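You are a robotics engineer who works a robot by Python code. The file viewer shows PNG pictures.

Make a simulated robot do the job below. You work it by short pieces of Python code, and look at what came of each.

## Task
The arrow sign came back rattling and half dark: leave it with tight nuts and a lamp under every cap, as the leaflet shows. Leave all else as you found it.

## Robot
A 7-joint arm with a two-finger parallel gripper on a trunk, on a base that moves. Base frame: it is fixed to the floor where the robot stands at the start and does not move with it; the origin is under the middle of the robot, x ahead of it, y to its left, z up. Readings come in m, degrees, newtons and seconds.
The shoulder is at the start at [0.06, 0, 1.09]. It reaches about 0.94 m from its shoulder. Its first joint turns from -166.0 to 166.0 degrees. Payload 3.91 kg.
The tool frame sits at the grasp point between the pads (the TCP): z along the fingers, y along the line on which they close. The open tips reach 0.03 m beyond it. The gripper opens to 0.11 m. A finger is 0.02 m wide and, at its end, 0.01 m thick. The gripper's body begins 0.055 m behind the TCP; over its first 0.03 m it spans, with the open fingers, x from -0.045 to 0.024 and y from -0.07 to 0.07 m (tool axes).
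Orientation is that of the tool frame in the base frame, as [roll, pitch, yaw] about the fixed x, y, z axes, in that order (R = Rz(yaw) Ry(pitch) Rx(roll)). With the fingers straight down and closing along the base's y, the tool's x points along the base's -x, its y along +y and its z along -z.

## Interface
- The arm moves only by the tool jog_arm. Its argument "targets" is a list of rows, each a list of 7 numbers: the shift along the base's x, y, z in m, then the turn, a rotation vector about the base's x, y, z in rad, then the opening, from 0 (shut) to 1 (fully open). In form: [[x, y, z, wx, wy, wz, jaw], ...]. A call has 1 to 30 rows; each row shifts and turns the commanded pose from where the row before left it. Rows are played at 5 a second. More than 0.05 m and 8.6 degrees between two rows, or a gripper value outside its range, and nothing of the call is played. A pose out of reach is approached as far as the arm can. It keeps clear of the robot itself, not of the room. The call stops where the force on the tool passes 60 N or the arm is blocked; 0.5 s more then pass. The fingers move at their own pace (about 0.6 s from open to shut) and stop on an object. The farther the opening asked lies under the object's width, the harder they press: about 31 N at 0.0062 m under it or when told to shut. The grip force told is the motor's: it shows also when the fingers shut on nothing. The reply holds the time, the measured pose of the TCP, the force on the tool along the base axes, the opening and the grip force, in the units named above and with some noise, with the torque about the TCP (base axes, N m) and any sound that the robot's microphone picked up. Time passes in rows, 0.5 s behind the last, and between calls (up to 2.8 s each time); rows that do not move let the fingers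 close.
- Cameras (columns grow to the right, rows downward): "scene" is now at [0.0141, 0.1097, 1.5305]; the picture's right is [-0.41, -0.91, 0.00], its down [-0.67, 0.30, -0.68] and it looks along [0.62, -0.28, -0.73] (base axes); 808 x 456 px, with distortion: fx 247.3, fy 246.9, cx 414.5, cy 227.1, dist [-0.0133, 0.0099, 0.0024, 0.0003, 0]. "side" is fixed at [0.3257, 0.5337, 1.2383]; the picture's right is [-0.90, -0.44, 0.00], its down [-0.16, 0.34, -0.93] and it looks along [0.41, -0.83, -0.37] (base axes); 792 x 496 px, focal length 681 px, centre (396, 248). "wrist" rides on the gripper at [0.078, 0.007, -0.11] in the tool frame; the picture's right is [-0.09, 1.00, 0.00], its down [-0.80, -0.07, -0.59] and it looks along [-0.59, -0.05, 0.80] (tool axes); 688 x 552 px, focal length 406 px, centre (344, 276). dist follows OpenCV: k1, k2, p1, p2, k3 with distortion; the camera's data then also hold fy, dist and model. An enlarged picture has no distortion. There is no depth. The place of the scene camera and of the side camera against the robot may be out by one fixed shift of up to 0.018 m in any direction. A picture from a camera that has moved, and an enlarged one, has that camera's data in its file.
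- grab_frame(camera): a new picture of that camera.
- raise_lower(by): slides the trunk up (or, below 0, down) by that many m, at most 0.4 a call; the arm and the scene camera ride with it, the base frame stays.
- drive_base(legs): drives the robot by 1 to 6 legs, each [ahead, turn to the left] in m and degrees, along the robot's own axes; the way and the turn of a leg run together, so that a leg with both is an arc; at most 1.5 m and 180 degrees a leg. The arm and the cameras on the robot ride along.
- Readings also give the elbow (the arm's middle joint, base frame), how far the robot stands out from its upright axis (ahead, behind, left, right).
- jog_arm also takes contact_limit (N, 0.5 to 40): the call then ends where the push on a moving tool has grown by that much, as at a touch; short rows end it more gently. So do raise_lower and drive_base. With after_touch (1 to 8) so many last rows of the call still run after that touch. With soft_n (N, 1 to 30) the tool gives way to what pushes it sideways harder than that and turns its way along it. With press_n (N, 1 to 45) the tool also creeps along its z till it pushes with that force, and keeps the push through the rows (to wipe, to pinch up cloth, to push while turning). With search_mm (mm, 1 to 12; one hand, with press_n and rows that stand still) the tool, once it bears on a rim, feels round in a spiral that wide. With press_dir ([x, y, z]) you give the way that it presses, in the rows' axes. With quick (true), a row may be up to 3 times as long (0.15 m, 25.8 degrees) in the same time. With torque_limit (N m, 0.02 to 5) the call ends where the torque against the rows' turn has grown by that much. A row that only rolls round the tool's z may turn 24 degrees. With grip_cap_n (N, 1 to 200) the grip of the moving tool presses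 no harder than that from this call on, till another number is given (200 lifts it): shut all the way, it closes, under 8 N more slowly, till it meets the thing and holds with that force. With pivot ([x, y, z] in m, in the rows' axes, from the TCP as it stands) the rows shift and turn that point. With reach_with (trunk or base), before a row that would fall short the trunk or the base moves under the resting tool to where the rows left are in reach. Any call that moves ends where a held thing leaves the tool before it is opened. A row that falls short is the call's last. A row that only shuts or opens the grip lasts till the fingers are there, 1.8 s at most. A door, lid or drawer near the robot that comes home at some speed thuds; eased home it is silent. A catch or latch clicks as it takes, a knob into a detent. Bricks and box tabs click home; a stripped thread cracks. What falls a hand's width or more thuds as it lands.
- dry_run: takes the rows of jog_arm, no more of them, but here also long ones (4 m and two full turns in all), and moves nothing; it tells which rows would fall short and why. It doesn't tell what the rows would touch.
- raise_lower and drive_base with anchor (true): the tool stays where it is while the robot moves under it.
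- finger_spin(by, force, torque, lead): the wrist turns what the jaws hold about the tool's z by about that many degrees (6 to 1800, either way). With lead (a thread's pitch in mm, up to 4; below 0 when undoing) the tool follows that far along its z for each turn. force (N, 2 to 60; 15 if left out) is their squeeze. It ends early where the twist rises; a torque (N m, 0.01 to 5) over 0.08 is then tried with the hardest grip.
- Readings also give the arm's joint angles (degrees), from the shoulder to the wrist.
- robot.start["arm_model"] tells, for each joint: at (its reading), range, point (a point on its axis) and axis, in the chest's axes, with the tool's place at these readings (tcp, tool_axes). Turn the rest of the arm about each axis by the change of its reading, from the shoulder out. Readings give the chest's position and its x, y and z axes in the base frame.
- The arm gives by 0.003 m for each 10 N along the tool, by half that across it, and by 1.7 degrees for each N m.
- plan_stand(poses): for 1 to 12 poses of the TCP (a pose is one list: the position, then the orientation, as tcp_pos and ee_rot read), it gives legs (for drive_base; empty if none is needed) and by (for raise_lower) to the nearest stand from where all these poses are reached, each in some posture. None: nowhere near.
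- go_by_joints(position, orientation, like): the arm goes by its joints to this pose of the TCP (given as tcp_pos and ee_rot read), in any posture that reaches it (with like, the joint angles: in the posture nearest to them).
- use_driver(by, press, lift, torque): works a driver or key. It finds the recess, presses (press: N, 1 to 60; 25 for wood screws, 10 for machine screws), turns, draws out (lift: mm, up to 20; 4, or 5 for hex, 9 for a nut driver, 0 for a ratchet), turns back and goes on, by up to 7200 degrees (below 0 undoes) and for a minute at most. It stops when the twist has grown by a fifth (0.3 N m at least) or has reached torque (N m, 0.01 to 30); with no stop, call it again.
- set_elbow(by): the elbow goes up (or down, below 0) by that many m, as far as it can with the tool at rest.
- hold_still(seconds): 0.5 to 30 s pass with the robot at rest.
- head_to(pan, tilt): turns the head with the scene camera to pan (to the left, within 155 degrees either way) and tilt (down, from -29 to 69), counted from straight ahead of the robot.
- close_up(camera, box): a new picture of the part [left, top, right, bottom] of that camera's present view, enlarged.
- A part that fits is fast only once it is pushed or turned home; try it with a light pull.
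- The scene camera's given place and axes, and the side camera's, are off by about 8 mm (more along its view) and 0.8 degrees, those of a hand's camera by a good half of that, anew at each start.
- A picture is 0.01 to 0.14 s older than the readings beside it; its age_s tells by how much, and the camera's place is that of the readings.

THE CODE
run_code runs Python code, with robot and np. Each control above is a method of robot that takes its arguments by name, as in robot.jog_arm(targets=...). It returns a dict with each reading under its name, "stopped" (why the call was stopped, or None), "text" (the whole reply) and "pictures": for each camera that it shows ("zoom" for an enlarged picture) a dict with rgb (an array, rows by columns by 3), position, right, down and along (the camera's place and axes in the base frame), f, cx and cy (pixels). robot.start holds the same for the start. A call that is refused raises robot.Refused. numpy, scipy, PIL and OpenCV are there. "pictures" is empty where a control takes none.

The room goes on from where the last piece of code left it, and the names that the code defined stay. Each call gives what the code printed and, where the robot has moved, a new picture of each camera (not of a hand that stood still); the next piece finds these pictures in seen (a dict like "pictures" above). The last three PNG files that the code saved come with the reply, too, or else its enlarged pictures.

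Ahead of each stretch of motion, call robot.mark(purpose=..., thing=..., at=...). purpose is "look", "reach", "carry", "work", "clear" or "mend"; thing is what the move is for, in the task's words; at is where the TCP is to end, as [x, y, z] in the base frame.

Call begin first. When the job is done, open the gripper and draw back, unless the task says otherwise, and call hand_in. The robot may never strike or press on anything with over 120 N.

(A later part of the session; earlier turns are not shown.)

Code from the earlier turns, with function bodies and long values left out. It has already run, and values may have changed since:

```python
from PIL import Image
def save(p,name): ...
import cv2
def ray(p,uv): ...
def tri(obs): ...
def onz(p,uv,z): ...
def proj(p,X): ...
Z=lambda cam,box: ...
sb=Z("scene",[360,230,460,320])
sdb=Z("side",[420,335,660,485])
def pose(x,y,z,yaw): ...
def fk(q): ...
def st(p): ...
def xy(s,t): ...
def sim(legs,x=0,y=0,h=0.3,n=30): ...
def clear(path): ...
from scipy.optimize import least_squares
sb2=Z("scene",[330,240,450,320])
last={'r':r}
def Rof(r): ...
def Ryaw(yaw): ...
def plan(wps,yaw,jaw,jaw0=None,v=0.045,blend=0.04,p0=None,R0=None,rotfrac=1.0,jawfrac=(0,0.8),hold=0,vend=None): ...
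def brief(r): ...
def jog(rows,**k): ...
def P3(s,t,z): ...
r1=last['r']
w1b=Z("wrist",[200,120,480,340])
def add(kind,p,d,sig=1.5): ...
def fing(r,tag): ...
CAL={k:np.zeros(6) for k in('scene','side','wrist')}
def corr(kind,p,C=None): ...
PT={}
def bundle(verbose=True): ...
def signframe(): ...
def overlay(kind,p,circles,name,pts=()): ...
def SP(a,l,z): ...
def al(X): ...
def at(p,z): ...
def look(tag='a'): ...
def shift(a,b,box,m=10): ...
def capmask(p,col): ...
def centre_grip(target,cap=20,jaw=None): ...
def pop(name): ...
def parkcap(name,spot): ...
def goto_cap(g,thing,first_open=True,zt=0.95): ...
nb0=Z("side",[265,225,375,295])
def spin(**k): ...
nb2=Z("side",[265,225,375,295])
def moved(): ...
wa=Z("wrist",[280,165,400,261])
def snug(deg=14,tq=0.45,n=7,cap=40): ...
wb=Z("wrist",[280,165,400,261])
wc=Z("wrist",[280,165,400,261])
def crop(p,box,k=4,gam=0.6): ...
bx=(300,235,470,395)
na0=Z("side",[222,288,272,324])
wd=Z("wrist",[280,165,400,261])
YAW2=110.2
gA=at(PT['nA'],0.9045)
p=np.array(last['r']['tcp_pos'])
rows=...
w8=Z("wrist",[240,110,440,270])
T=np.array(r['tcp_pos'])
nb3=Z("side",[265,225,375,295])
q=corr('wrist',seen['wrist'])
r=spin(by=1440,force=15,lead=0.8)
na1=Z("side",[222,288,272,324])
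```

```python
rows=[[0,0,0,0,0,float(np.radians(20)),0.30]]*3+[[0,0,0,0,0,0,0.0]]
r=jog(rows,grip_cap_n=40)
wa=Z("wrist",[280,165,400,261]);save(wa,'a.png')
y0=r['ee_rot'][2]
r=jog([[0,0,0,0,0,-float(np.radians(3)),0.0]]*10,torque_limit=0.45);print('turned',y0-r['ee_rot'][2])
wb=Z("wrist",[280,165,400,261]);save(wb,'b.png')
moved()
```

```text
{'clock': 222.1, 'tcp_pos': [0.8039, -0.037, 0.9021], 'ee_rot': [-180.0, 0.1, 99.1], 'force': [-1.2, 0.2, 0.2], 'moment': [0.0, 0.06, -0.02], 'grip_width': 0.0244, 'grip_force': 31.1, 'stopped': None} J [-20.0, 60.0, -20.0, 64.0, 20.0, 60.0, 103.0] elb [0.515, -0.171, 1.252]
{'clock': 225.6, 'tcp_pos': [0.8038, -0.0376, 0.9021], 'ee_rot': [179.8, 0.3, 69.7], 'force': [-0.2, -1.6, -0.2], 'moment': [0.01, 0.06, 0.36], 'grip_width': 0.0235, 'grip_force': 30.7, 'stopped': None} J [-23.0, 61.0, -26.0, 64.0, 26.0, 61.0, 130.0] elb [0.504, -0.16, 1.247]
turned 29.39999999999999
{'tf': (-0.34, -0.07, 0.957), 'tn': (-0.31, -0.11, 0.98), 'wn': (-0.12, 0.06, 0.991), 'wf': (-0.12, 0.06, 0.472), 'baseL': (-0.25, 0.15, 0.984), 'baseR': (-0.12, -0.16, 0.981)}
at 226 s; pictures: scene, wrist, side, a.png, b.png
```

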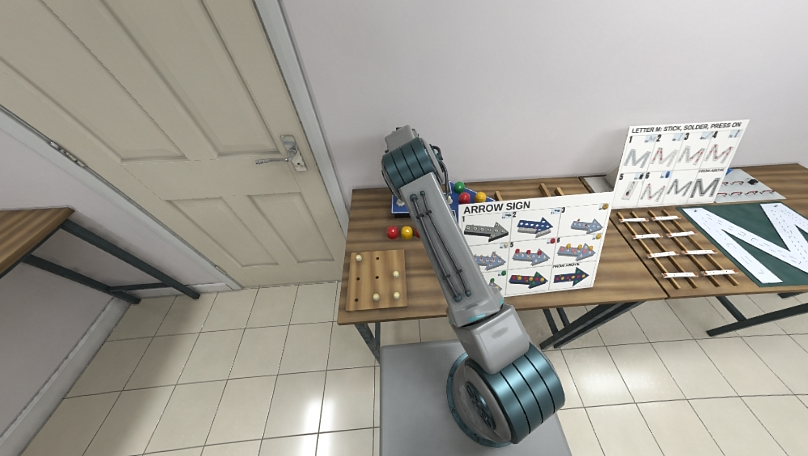

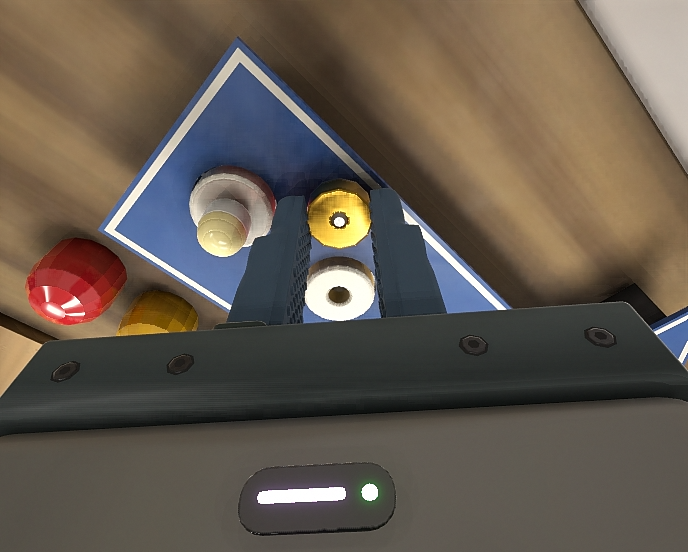

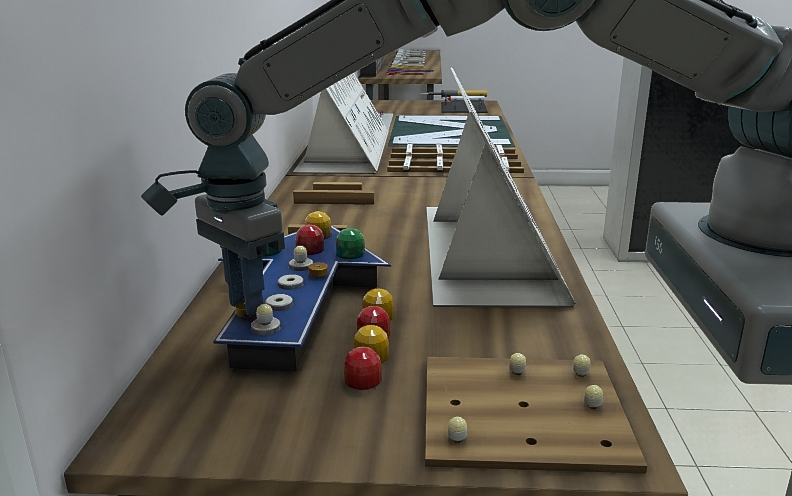

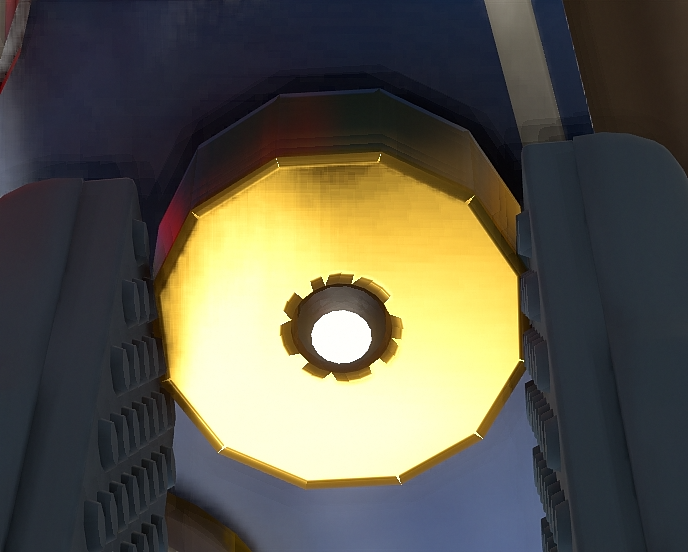

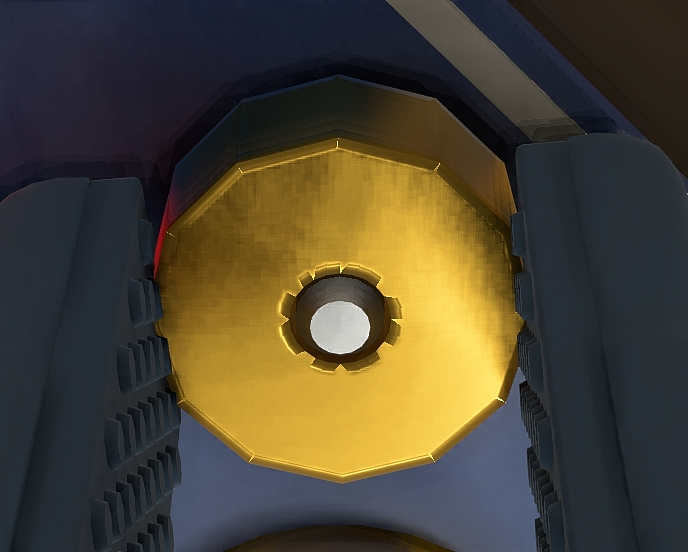

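```python
bundle(verbose=False);M0,U,V=signframe();ZP=PT['tf'][2]
print({k:np.round(v,4).tolist() for k,v in CAL.items()})
LAMP={}
for k,(a,b,c) in {'L1':((256,175),(123,276),(225,94)),'L2':((452,128),(323,64),(437,186)),'L3':((528,186),(535,69),(440,307)),'L4':((468,242),(575,170),(325,316))}.items():
    X,e=tri([(corr('scene0',sb),a),(corr('side',sdb),b),(corr('scene',sb2),c)]);LAMP[k]=X;print(k,X,e,al(X))
h1,h2,h3,h4=[PT[k] for k in('h1','h2','h3','h4')]
ds=h2-h3;dt=(h1-h2+h3-h4)/2
GRID={'L1':h3+dt,'L2':h2+ds,'L3':h4+2*ds,'L4':h4+ds};print(GRID)
gL=at((LAMP['L2']+GRID['L2'])/2,0.8605)
p=np.array(last['r']['tcp_pos'])
rows=[[0,0,0,0,0,0,0.31],[0,0,0.014,0,0,0,0.31]]+plan([at(p,0.95),at(gL,0.95),at(gL,0.90)],YAW2,0.31,jaw0=0.31,p0=p+[0,0,0.014],v=0.045,blend=[0.015,0.04],rotfrac=0.85)
print(robot.dry_run(targets=rows+[[0,0,-0.04,0,0,0,0.3]])['text'])
robot.mark(purpose="reach",thing="spare lamp",at=gL.tolist())
r=jog(rows);print(al(r['tcp_pos']))
w9=Z("wrist",[250,100,430,244]);T=np.array(r['tcp_pos'])
overlay('wrist',w9,[(at(T,0.8315),0.0095),(at(T,0.8415),0.0095)],'a.png',[at(T,0.852)])
save(Z("side",[222,250,342,330]),'b.png')
```

```text
{'scene': [0.0106, -0.016, -0.0003, 0.0001, -0.0123, -0.0094], 'side': [-0.0013, -0.0006, 0.0108, -0.0019, 0.0003, -0.006], 'wrist': [-0.0049, -0.0004, -0.0045, 0.0024, 0.002, -0.0002], 'odo': [-0.0011, 0.0001, -0.0017], 'shift': [-0.0062, 0.0068]}
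L1 [0.5085 0.0325 0.8492] [0.0007, 0.0009, 0.0015] [-0.1018 -0.2224  0.8492]
L2 [ 0.4904 -0.1047  0.8496] [0.0009, 0.0003, 0.0011] [ 0.0208 -0.2867  0.8496]
L3 [ 0.4259 -0.1313  0.8494] [0.0009, 0.0003, 0.001] [ 0.0235 -0.3565  0.8494]
L4 [ 0.4028 -0.0767  0.8492] [0.001, 0.0002, 0.0009] [-0.0357 -0.3593  0.8492]
{'L1': array([0.5083, 0.0339, 0.8271]), 'L2': array([ 0.49  , -0.1039,  0.8268]), 'L3': array([ 0.4253, -0.1306,  0.8267]), 'L4': array([ 0.4021, -0.0752,  0.8268])}
every row is in reach
{'clock': 228.7, 'tcp_pos': [0.4889, -0.1034, 0.8987], 'ee_rot': [-179.8, -0.3, 109.5], 'force': [0.0, -0.7, 0.3], 'moment': [0.0, -0.02, 0.06], 'grip_width': 0.0343, 'grip_force': 0.1, 'stopped': None} J [-42.0, 28.0, -16.0, 130.0, 19.0, 24.0, 104.0] elb [0.351, -0.212, 1.407]
[ 0.019  -0.2877  0.8987]
at 229 s; pictures: scene, wrist, side, a.png, b.png
```

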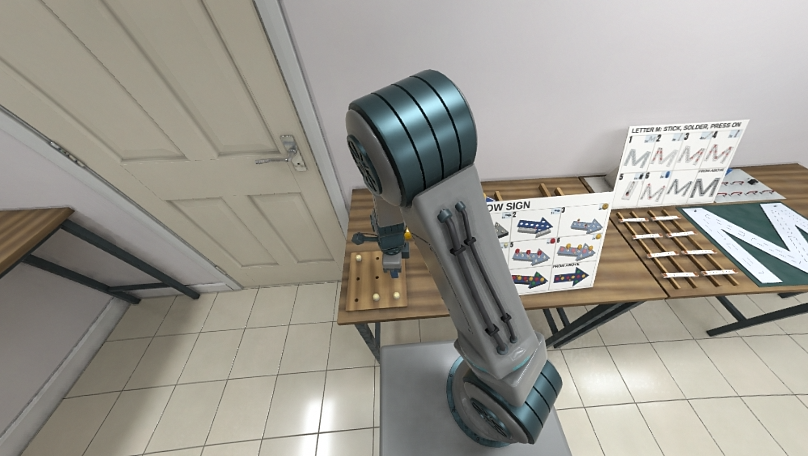

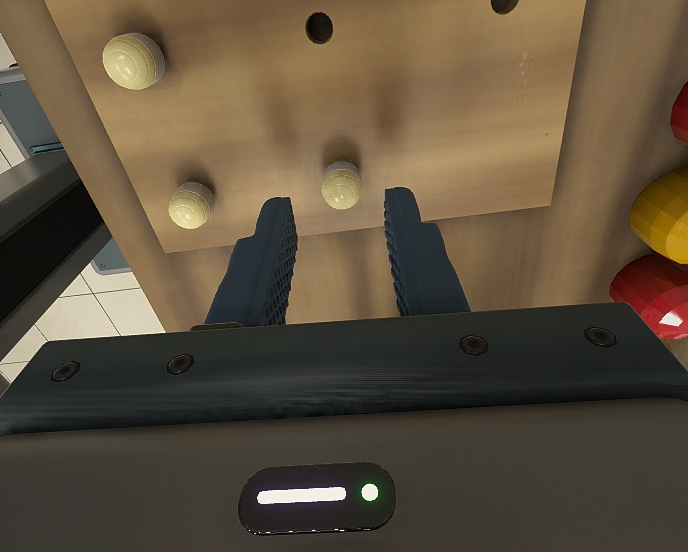

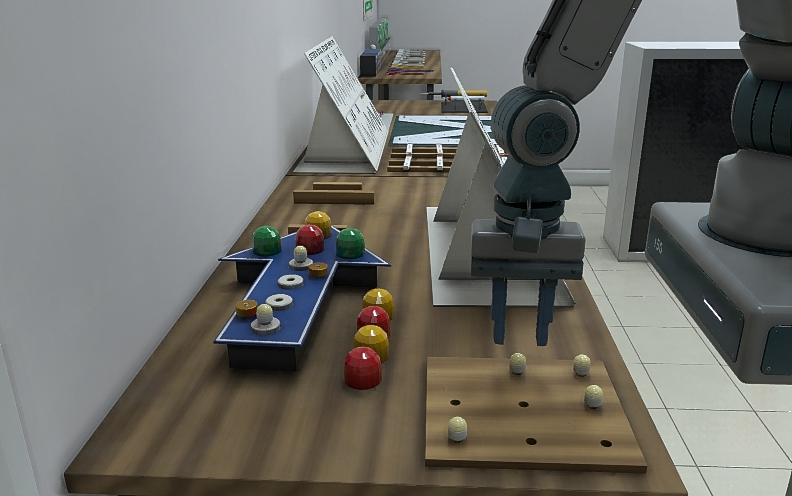

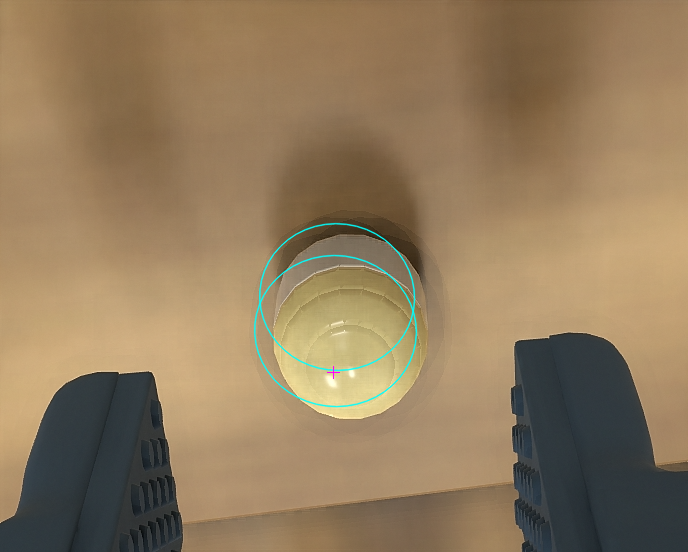

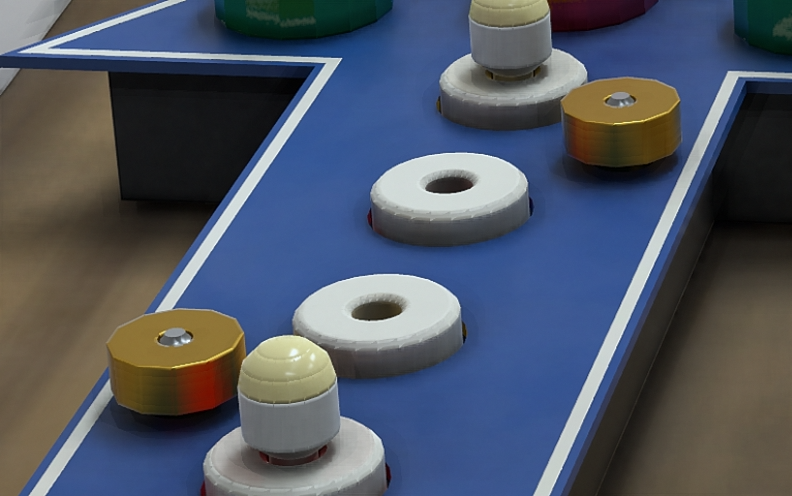

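```python
add('wrist',seen['wrist'],{'h2':(319.5,28),'b2':(551,205.5),'b3':(166,253)},1.5)
gL=SP(0.0207,-0.2862,0.8612)
r=jog(plan([at(gL,0.88),gL],YAW2,0.27,v=0.02,blend=0.01));print(al(r['tcp_pos']))
w10=Z("wrist",[270,160,410,272]);T=np.array(r['tcp_pos'])
overlay('wrist',w10,[(at(T,0.8312),0.009),(at(T,0.8412),0.009)],'a.png',[at(T,0.85)])
save(Z("side",[470,325,570,390]),'b.png')
```

```text
{'clock': 229.6, 'tcp_pos': [0.4912, -0.1055, 0.8617], 'ee_rot': [180.0, 0.4, 109.9], 'force': [-0.1, 0.0, 0.2], 'moment': [0.02, -0.02, -0.01], 'grip_width': 0.0293, 'grip_force': 0.1, 'stopped': None} J [-39.0, 34.0, -13.0, 130.0, 22.0, 19.0, 101.0] elb [0.373, -0.191, 1.39]
[ 0.0218 -0.2862  0.8617]
at 230 s; pictures: scene, wrist, side, a.png, b.png
```

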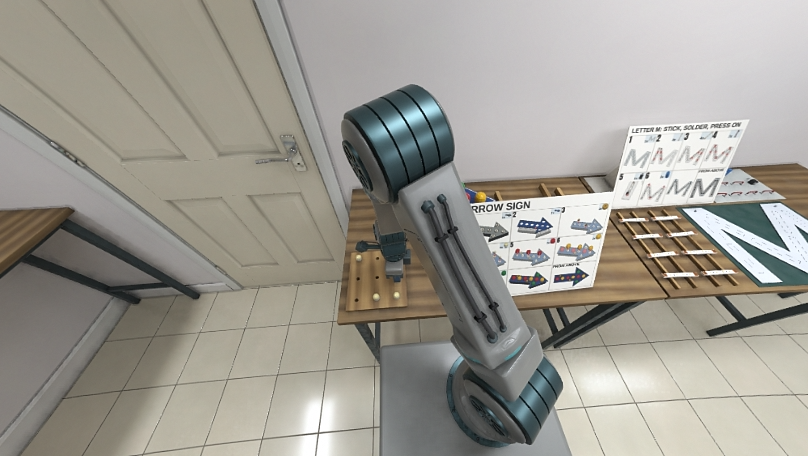

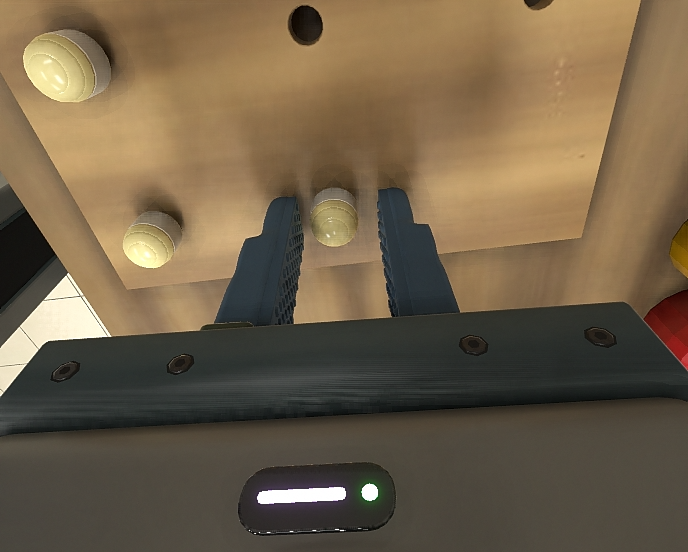

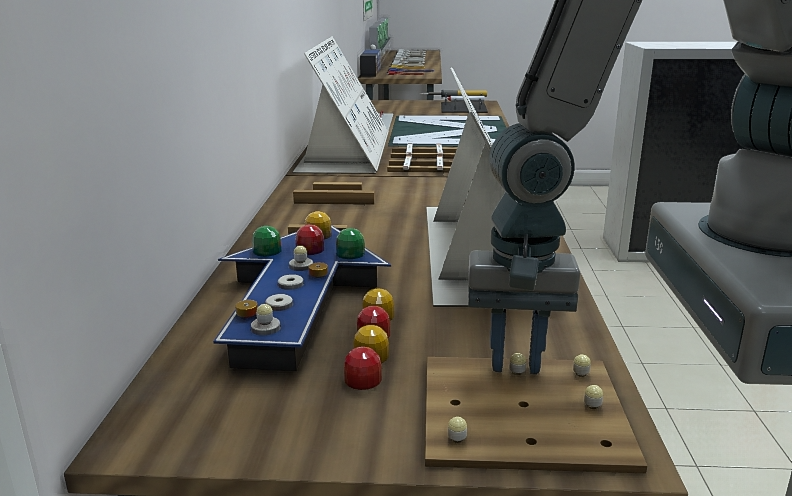

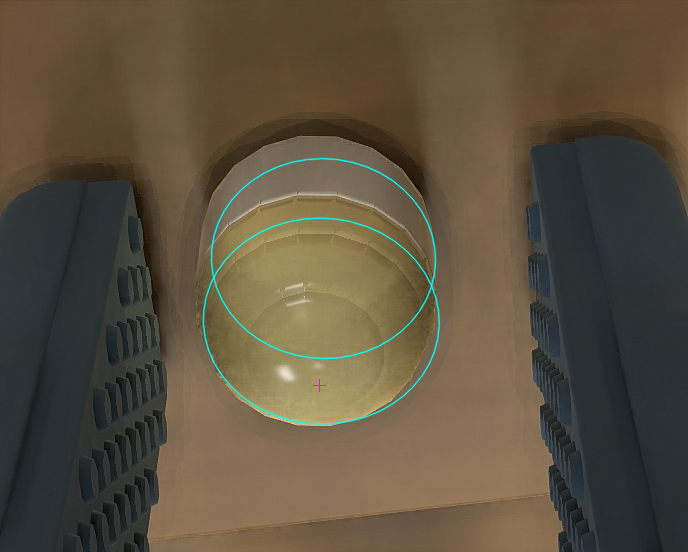

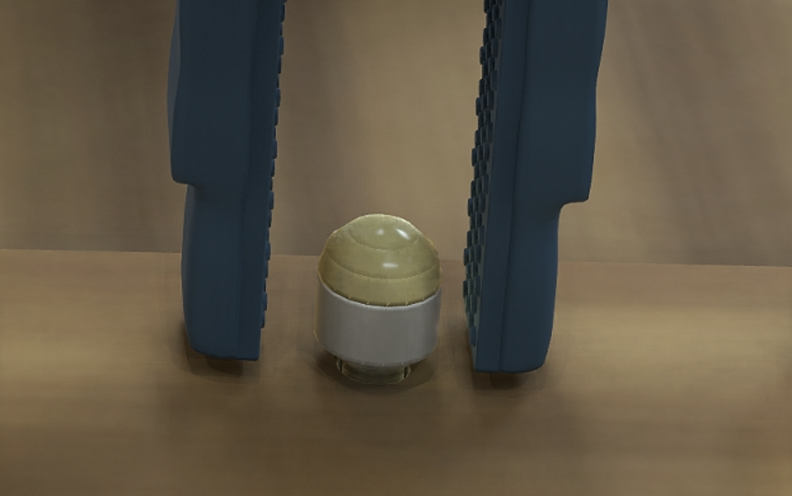

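```python
# wrist camera in the tool frame, from the fingertips and the nut gripped on the tool axis
def toolcam(p,r):
    R=Rof(r).as_matrix();T=np.array(r['tcp_pos']);q={a:b for a,b in p.items() if a!='rgb'}
    q.update(position=R.T@(np.array(p['position'])-T),right=R.T@p['right'],down=R.T@p['down'],along=R.T@p['along']);return q
TC=toolcam(seen['wrist'],last['r']);print(TC)
def zoomof(box,W=688,H=552):
    return box
def tocfull(p,uv): return np.array([(uv[0]-p['cx'])/p['f']*TC['f']+TC['cx'],(uv[1]-p['cy'])/p['f']*TC['f']+TC['cy']])
TO=[]
h=r1['grip_width']/2
for nm,uv in {(1,-1):(133,204),(-1,-1):(158,309),(1,1):(545,168),(-1,1):(541,282)}.items(): TO.append((nm,h,tocfull(w1b,uv)))
h=last['r']['grip_width']/2
for nm,uv in {(1,-1):(131,181),(1,1):(531,146)}.items(): TO.append((nm,h,tocfull(w10,uv)))
for nm,uv in {(1,-1):(141,178),(1,1):(515,145)}.items(): TO.append((nm,0.0232/2,tocfull(wd,uv)))
for nm,uv in {(1,-1):(205,232-0),}.items(): pass
for nm,uv in {(1,-1):(190,206),(1,1):(483,183)}.items(): pass
stud=tocfull(wd,(341,324));print('stud',stud)
def f(x):
    c=corr('wrist',TC,{'wrist':x[:6]});res=[x[:3]/0.006,x[3:6]/0.004,[(x[6]-0.0008)/0.001,(x[7]-0.01)/0.0005,(x[8]-0.03)/0.0005]]
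    for (sx,sy),h,uv in TO: res.append((proj(c,[sx*x[7],sy*(h+x[6]),x[8]])-uv)/0.7)
    res.append((proj(c,[0,0,0.903-0.8785])-stud)/np.array([0.5,1.5]))
    return np.concatenate(res)
s=least_squares(f,np.r_[np.zeros(6),0.0008,0.01,0.03],x_scale=0.01);print(s.x,np.round(s.fun,1))
WCAL=s.x[:6];TCc=corr('wrist',TC,{'wrist':WCAL})
def intool(p,uv,zt):
    o,d=ray(TCc,tocfull(p,uv));return o+d*(zt-o[2])/d[2]
def toverlay(p,circles,name,pts=()):
    q=dict(TCc);q.update(f=p['f'],cx=p['cx'],cy=p['cy']);im=np.ascontiguousarray(p['rgb']).astype(np.uint8).copy()
    for c,rad in circles:
        uv=np.array([proj(q,np.array(c)+rad*np.array([np.cos(t),np.sin(t),0])) for t in np.linspace(0,2*np.pi,49)])
        cv2.polylines(im,[np.round(uv*16).astype(np.int32)],False,(0,255,255),1,cv2.LINE_AA,4)
    for X in pts:
        u,v=proj(q,X);cv2.drawMarker(im,(int(round(u)),int(round(v))),(255,0,255),cv2.MARKER_CROSS,12,1)
    Image.fromarray(im).save(name)
zt=last['r']['tcp_pos'][2]
toverlay(w10,[((0,0,zt-0.8312),0.009),((0,0,zt-0.8412),0.009)],'a.png',[(0,0,zt-0.85)])
print(intool(w10,(315,136),zt-0.8312),intool(w10,(315,194),zt-0.8412))
```

```text
{'position': array([ 0.0772,  0.0074, -0.1115]), 'right': array([-0.0859,  0.9963, -0.002 ]), 'down': array([-0.8018, -0.0703, -0.5936]), 'along': array([-0.5915, -0.0494,  0.8048]), 'f': 405.9, 'cx': 344.0, 'cy': 276.0, 'age_s': 0.045}
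stud [339.4822 221.3683]
[-0.0003  0.0005  0.0014  0.0006  0.0017  0.0012  0.0008  0.0098  0.0298] [-0.1  0.1  0.2  0.2  0.4  0.3 -0.  -0.3 -0.5  0.  -1.1  0.4  0.6 -0.2
  0.2  0.3 -0.8 -0.2 -0.2 -0.   0.4 -0.1 -0.1  0.1  0.5 -0.1  1.1]
[ 0.0119 -0.0009  0.0305] [ 0.0119 -0.0008  0.0205]
at 230 s; pictures: a.png
```

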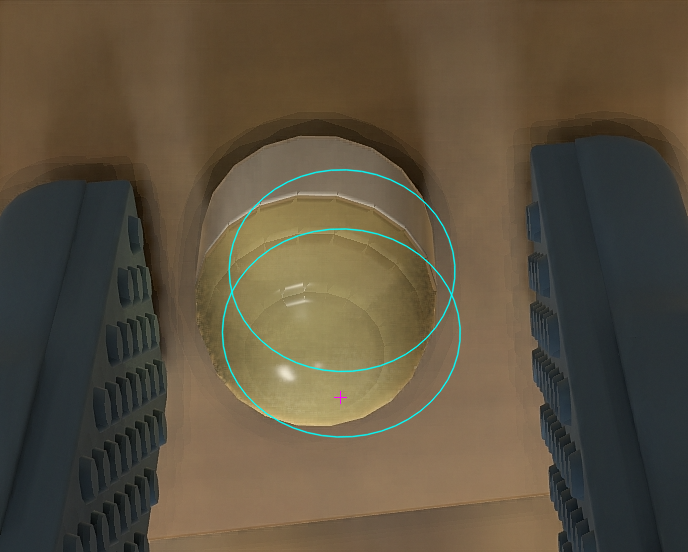

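```python
def tool2base(v): return Rof(last['r']).as_matrix()@np.array(v)
d=tool2base([0.0026,-0.0019,0]);d[2]=-0.0004
r=jog([[*map(float,d),0,0,0,0.26],[0,0,0,0,0,0,0.0]],grip_cap_n=15);print(al(r['tcp_pos']))
LG=r
w11=Z("wrist",[270,160,410,272]);zt=r['tcp_pos'][2]
toverlay(w11,[((0,0,zt-0.8312),0.009),((0,0,zt-0.8412),0.009)],'a.png',[(0,0,zt-0.85)])
robot.mark(purpose="carry",thing="spare lamp",at=SP(0.0953,0.0003,0.9035).tolist())
r=jog([[0,0,0.005,0,0,0,0.0]]*4,contact_limit=6)
save(Z("side",[470,315,570,380]),'b.png')
```

```text
{'clock': 230.6, 'tcp_pos': [0.4893, -0.1046, 0.8611], 'ee_rot': [179.8, -0.1, 109.9], 'force': [-0.6, -0.2, 0.4], 'moment': [-0.03, -0.03, 0.03], 'grip_width': 0.0174, 'grip_force': 9.7, 'stopped': None} J [-39.0, 34.0, -12.0, 130.0, 22.0, 18.0, 101.0] elb [0.373, -0.191, 1.39]
[ 0.0203 -0.2877  0.8611]
{'clock': 231.8, 'tcp_pos': [0.489, -0.1047, 0.8818], 'ee_rot': [179.8, 0.4, 109.9], 'force': [0.7, -0.4, -0.1], 'moment': [-0.01, -0.02, -0.03], 'grip_width': 0.0171, 'grip_force': 14.5, 'stopped': None} J [-40.0, 30.0, -13.0, 130.0, 17.0, 21.0, 106.0] elb [0.364, -0.203, 1.401]
at 232 s; pictures: scene, wrist, side, a.png, b.png
```

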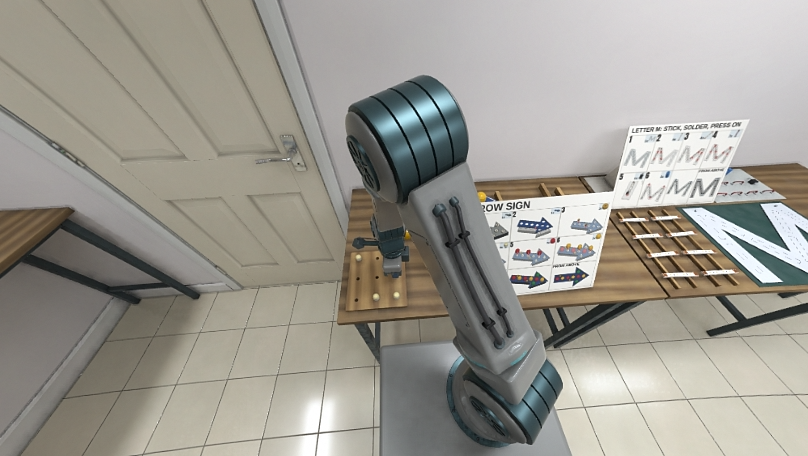

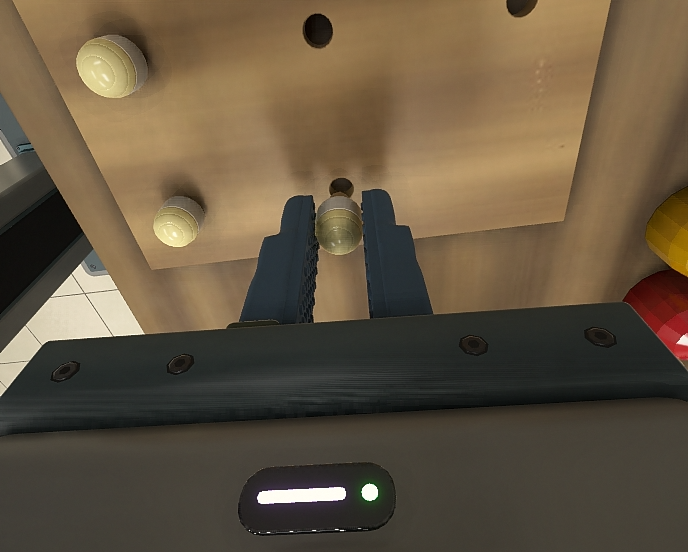

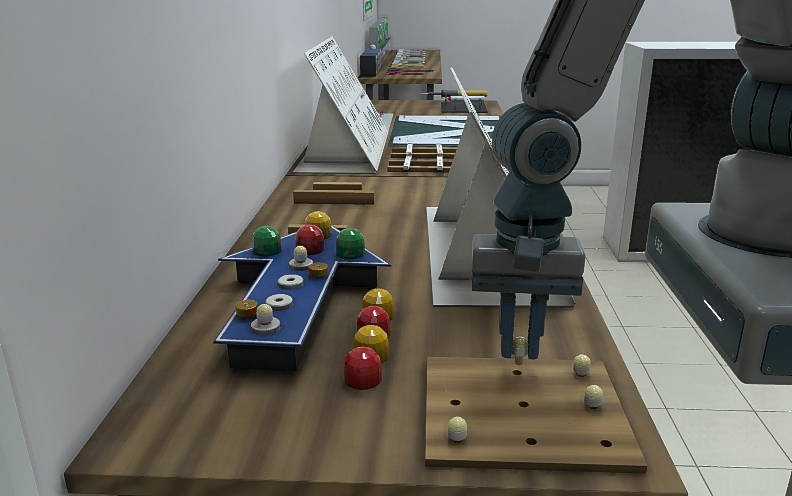

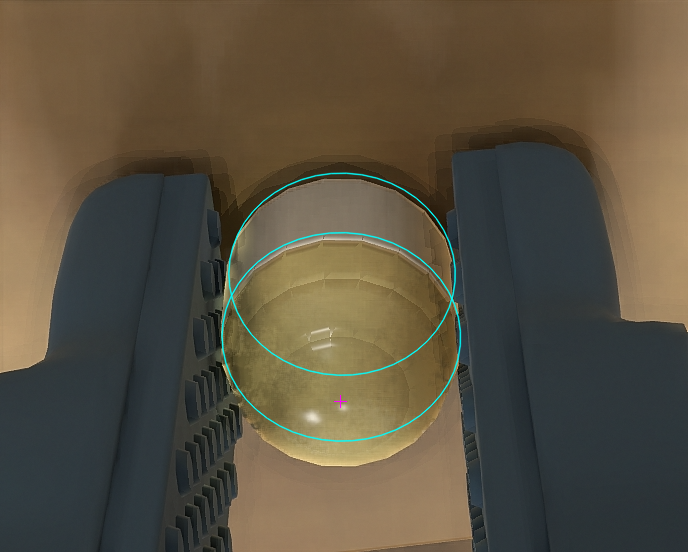

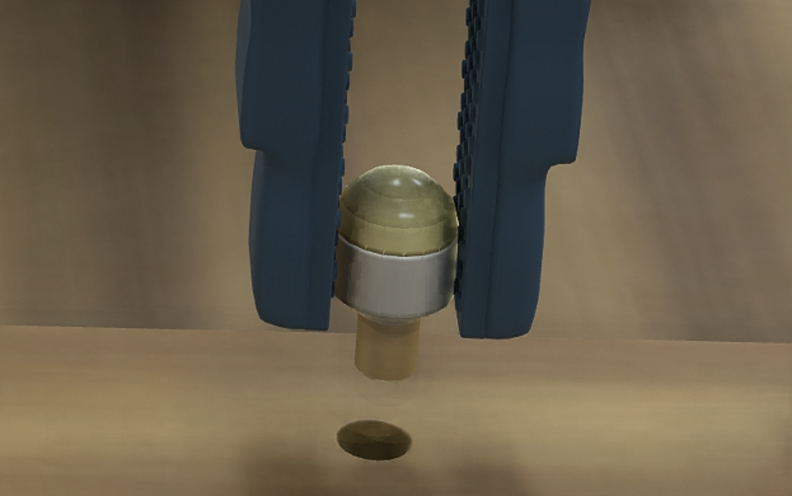

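```python
p=np.array(last['r']['tcp_pos'])
gS=SP(0.0950,0.0,0.921)
r=jog(plan([at(p,0.95),at(gS,0.955),gS],YAW2,0.0,v=0.045,blend=[0.05,0.025],hold=1));print(al(r['tcp_pos']))
ZS=0.8695
def socket_view(name='a.png'):
    w=Z("wrist",[270,130,410,242]);zt=last['r']['tcp_pos'][2]
    toverlay(w,[((0,0,zt-ZS),0.005),((0,0,zt-ZS),0.0155),((0,0,zt-ZP),0.0165)],name);return w
w12=socket_view()
s12=Z("side",[240,262,320,322]);save(s12,'b.png')
```

```text
{'clock': 234.4, 'tcp_pos': [0.7853, -0.0746, 0.9213], 'ee_rot': [-179.8, -0.1, 110.3], 'force': [0.7, -0.2, 0.8], 'moment': [0.0, 0.0, 0.01], 'grip_width': 0.0171, 'grip_force': 15.1, 'stopped': None} J [-18.0, 52.0, -17.0, 75.0, 16.0, 55.0, 91.0] elb [0.5, -0.198, 1.297]
[0.0942 0.0005 0.9213]
at 234 s; pictures: scene, wrist, side, a.png, b.png
```

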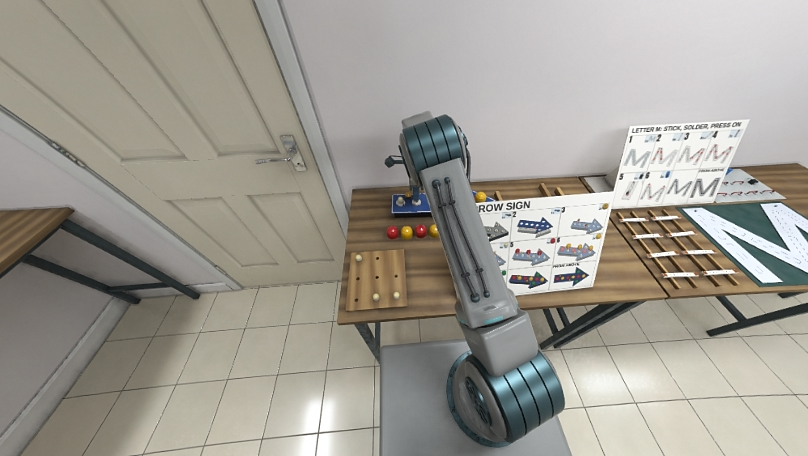

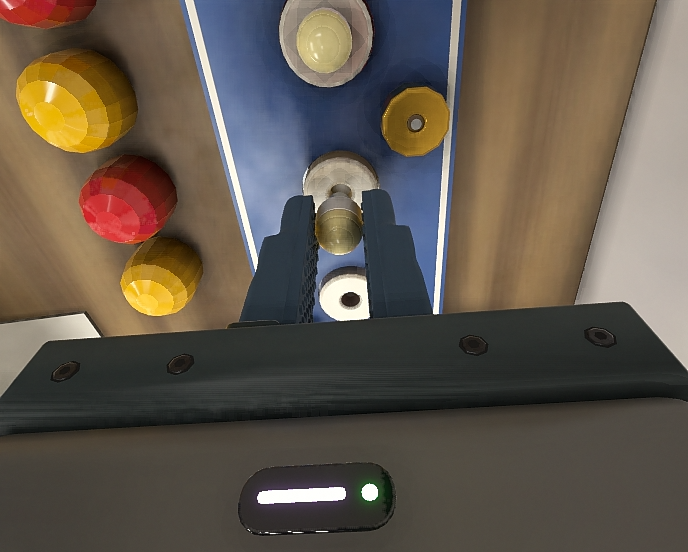

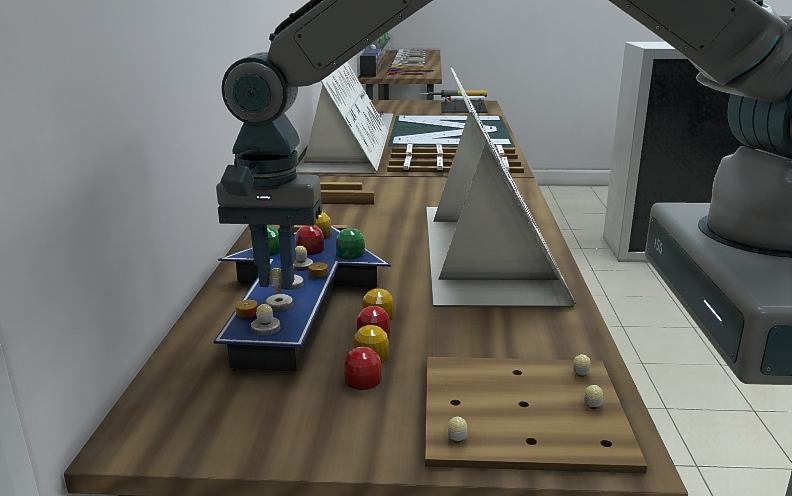

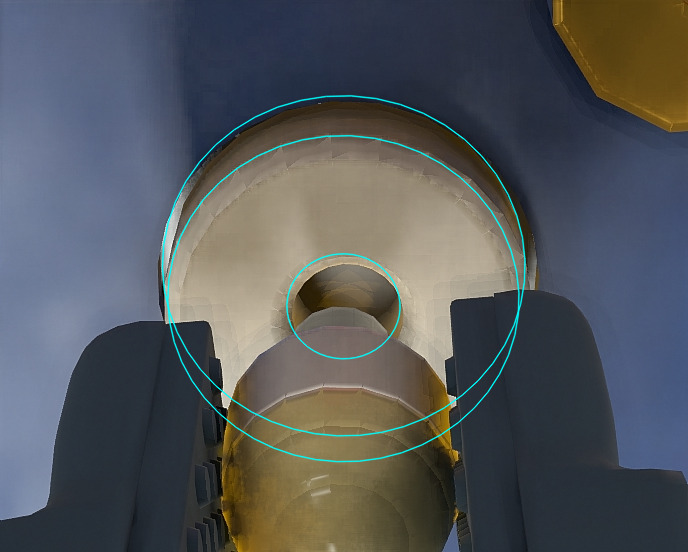

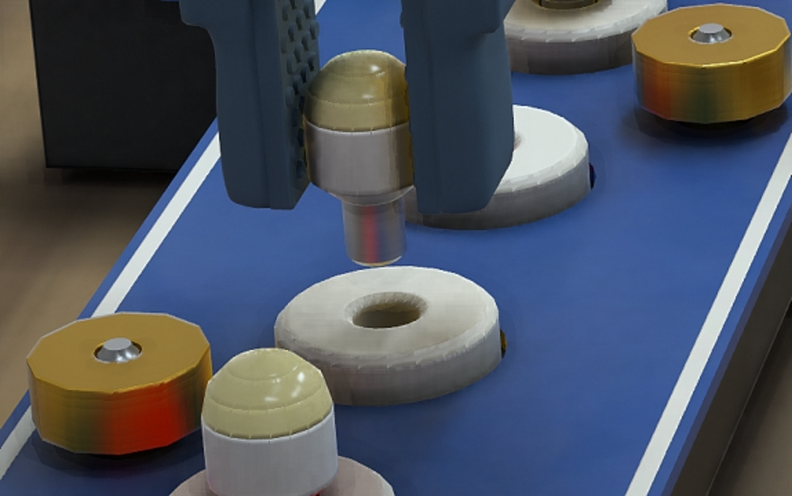

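```python
robot.mark(purpose="work",thing="lamp into the second socket",at=at(last['r']['tcp_pos'],0.9035).tolist())
r=jog([[0,0,-0.003,0,0,0,0.0]]*7,contact_limit=4);print(al(r['tcp_pos']))
w13=socket_view()
s13=Z("side",[240,262,320,322]);save(s13,'b.png')
```

```text
{'clock': 236.2, 'tcp_pos': [0.7858, -0.0743, 0.911], 'ee_rot': [-179.7, -0.1, 110.2], 'force': [0.1, -1.1, 1.2], 'moment': [-0.03, 0.02, 0.0], 'grip_width': 0.0171, 'grip_force': 14.7, 'stopped': "stopped in row 6: the force on the tool changed by as much as was asked; the commanded pose now lies on the row's line, as far along as the tool got"} J [-18.0, 53.0, -17.0, 75.0, 16.0, 54.0, 91.0] elb [0.507, -0.195, 1.29]
   >> ["stopped in row 6: the force on the tool changed by as much as was asked; the commanded pose now lies on the row's line, as far along as the tool got"]
[0.0941 0.0011 0.911 ]
at 236 s; pictures: scene, wrist, side, a.png, b.png
```

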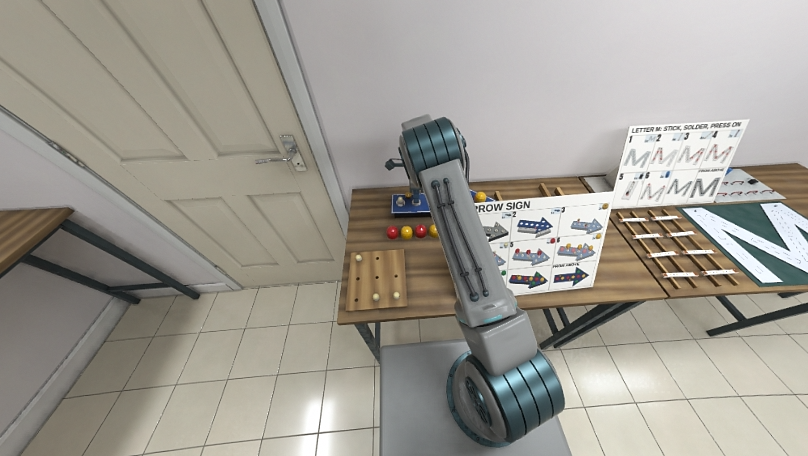

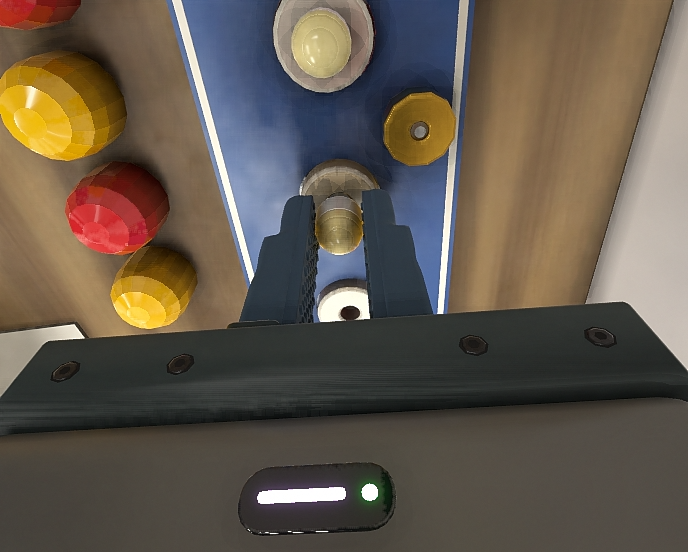

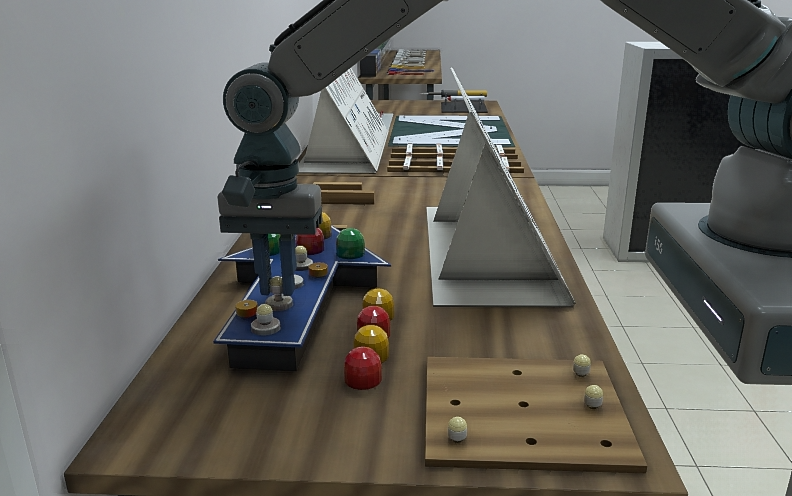

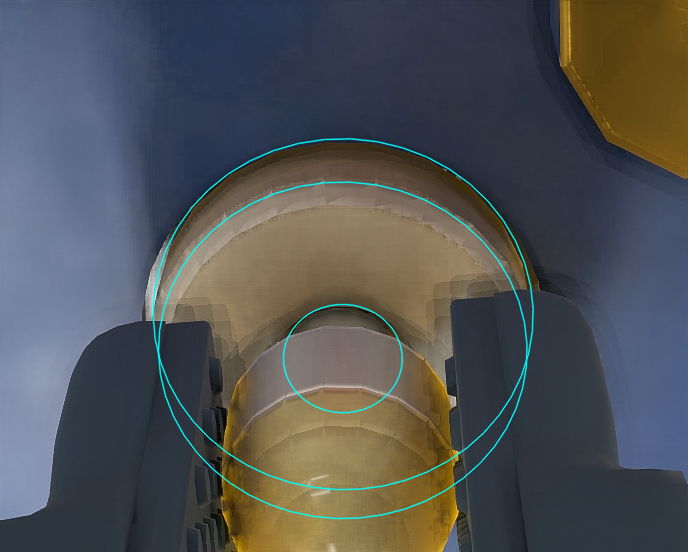

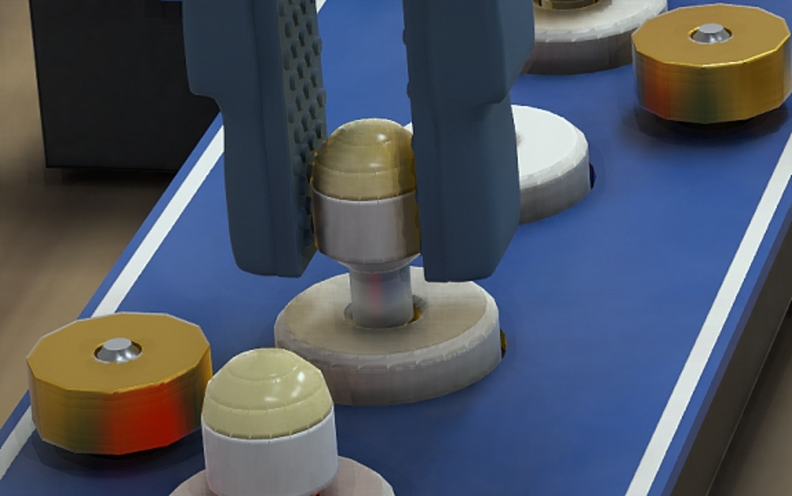

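```python
d=0.0006*U-0.0007*V
r=jog([[*map(float,d),0,0,0,0.0]]+[[0,0,-0.002,0,0,0,0.0]]*5+[[0,0,0,0,0,0,0.0]]*2,contact_limit=6);print(al(r['tcp_pos']))
w13=socket_view()
s13=Z("side",[240,262,320,322]);save(s13,'b.png')
```

```text
{'clock': 237.6, 'tcp_pos': [0.7855, -0.0759, 0.9084], 'ee_rot': [-179.7, 0.0, 110.2], 'force': [1.5, -1.7, -0.5], 'moment': [-0.03, -0.03, -0.02], 'grip_width': 0.0171, 'grip_force': 15.4, 'stopped': "stopped in row 5: the force on the tool changed by as much as was asked; the commanded pose now lies on the row's line, as far along as the tool got"} J [-18.0, 53.0, -17.0, 75.0, 16.0, 54.0, 91.0] elb [0.508, -0.197, 1.29]
   >> ["stopped in row 5: the force on the tool changed by as much as was asked; the commanded pose now lies on the row's line, as far along as the tool got"]
[0.0955 0.0002 0.9084]
at 238 s; pictures: scene, wrist, side, a.png, b.png
```

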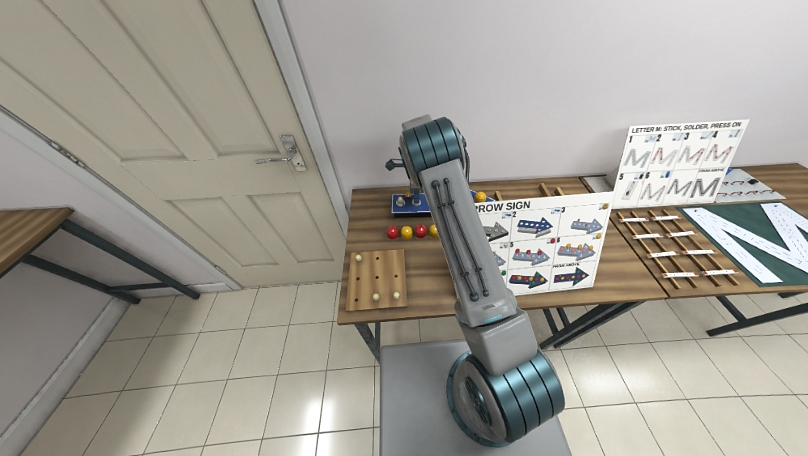

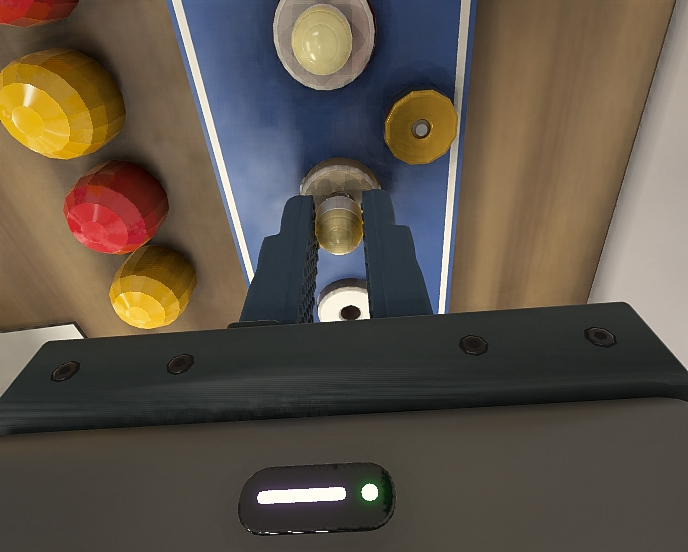

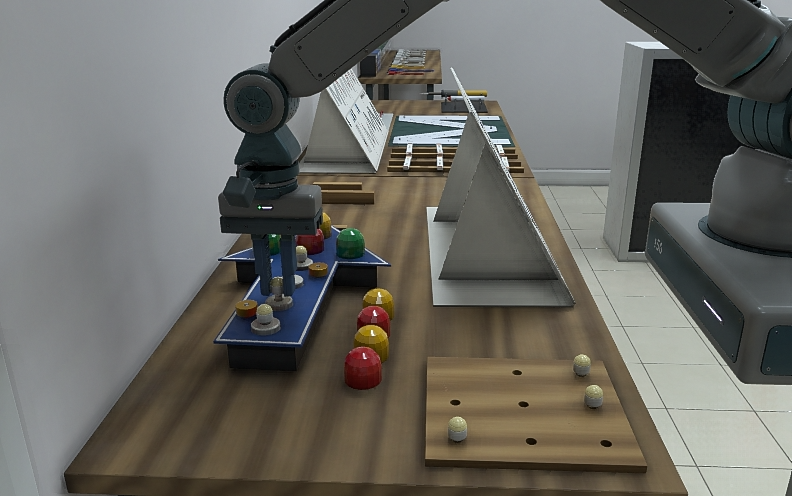

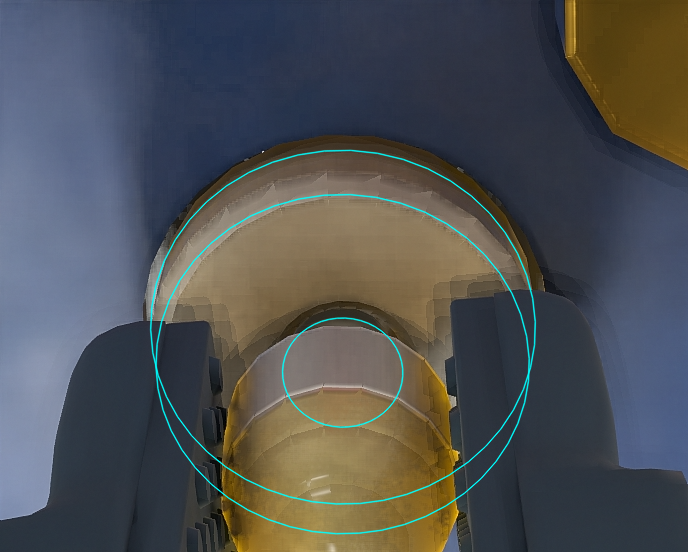

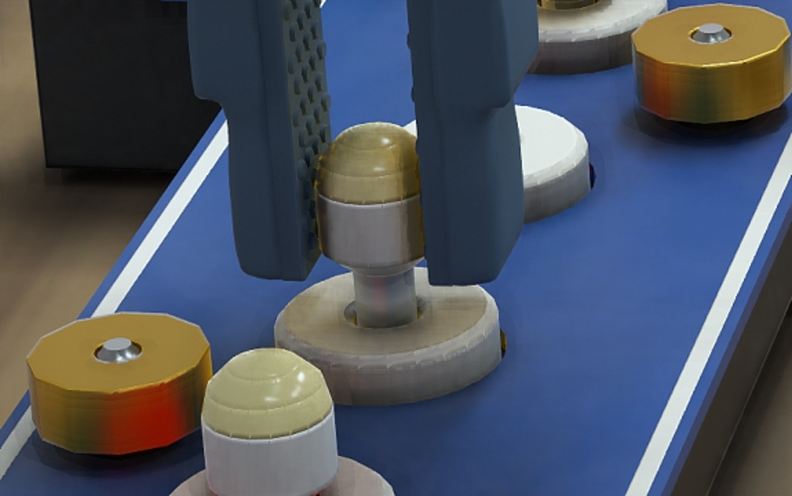

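```python
r=jog([[0,0,0,0,0,0,0.0]]*5,press_n=12);print(al(r['tcp_pos']))
s14=Z("side",[240,262,320,322]);save(s14,'b.png')
print(shift(s13['rgb'].astype(np.float32),s14['rgb'].astype(np.float32),(330,170,410,280),m=45))
```

```text
{'clock': 238.8, 'tcp_pos': [0.7847, -0.0756, 0.9015], 'ee_rot': [179.9, 0.0, 110.2], 'force': [1.7, -2.9, 11.9], 'moment': [-0.1, -0.05, -0.01], 'grip_width': 0.0171, 'grip_force': 14.5, 'stopped': None} J [-18.0, 54.0, -16.0, 75.0, 17.0, 53.0, 91.0] elb [0.508, -0.195, 1.288]
   >> ['mean force: [2.11, -2.38, 5.65]', 'heard: snap']
[ 0.0949 -0.0004  0.9015]
(3.97, 45.0, 0.783)
at 239 s; pictures: scene, wrist, side, b.png
```

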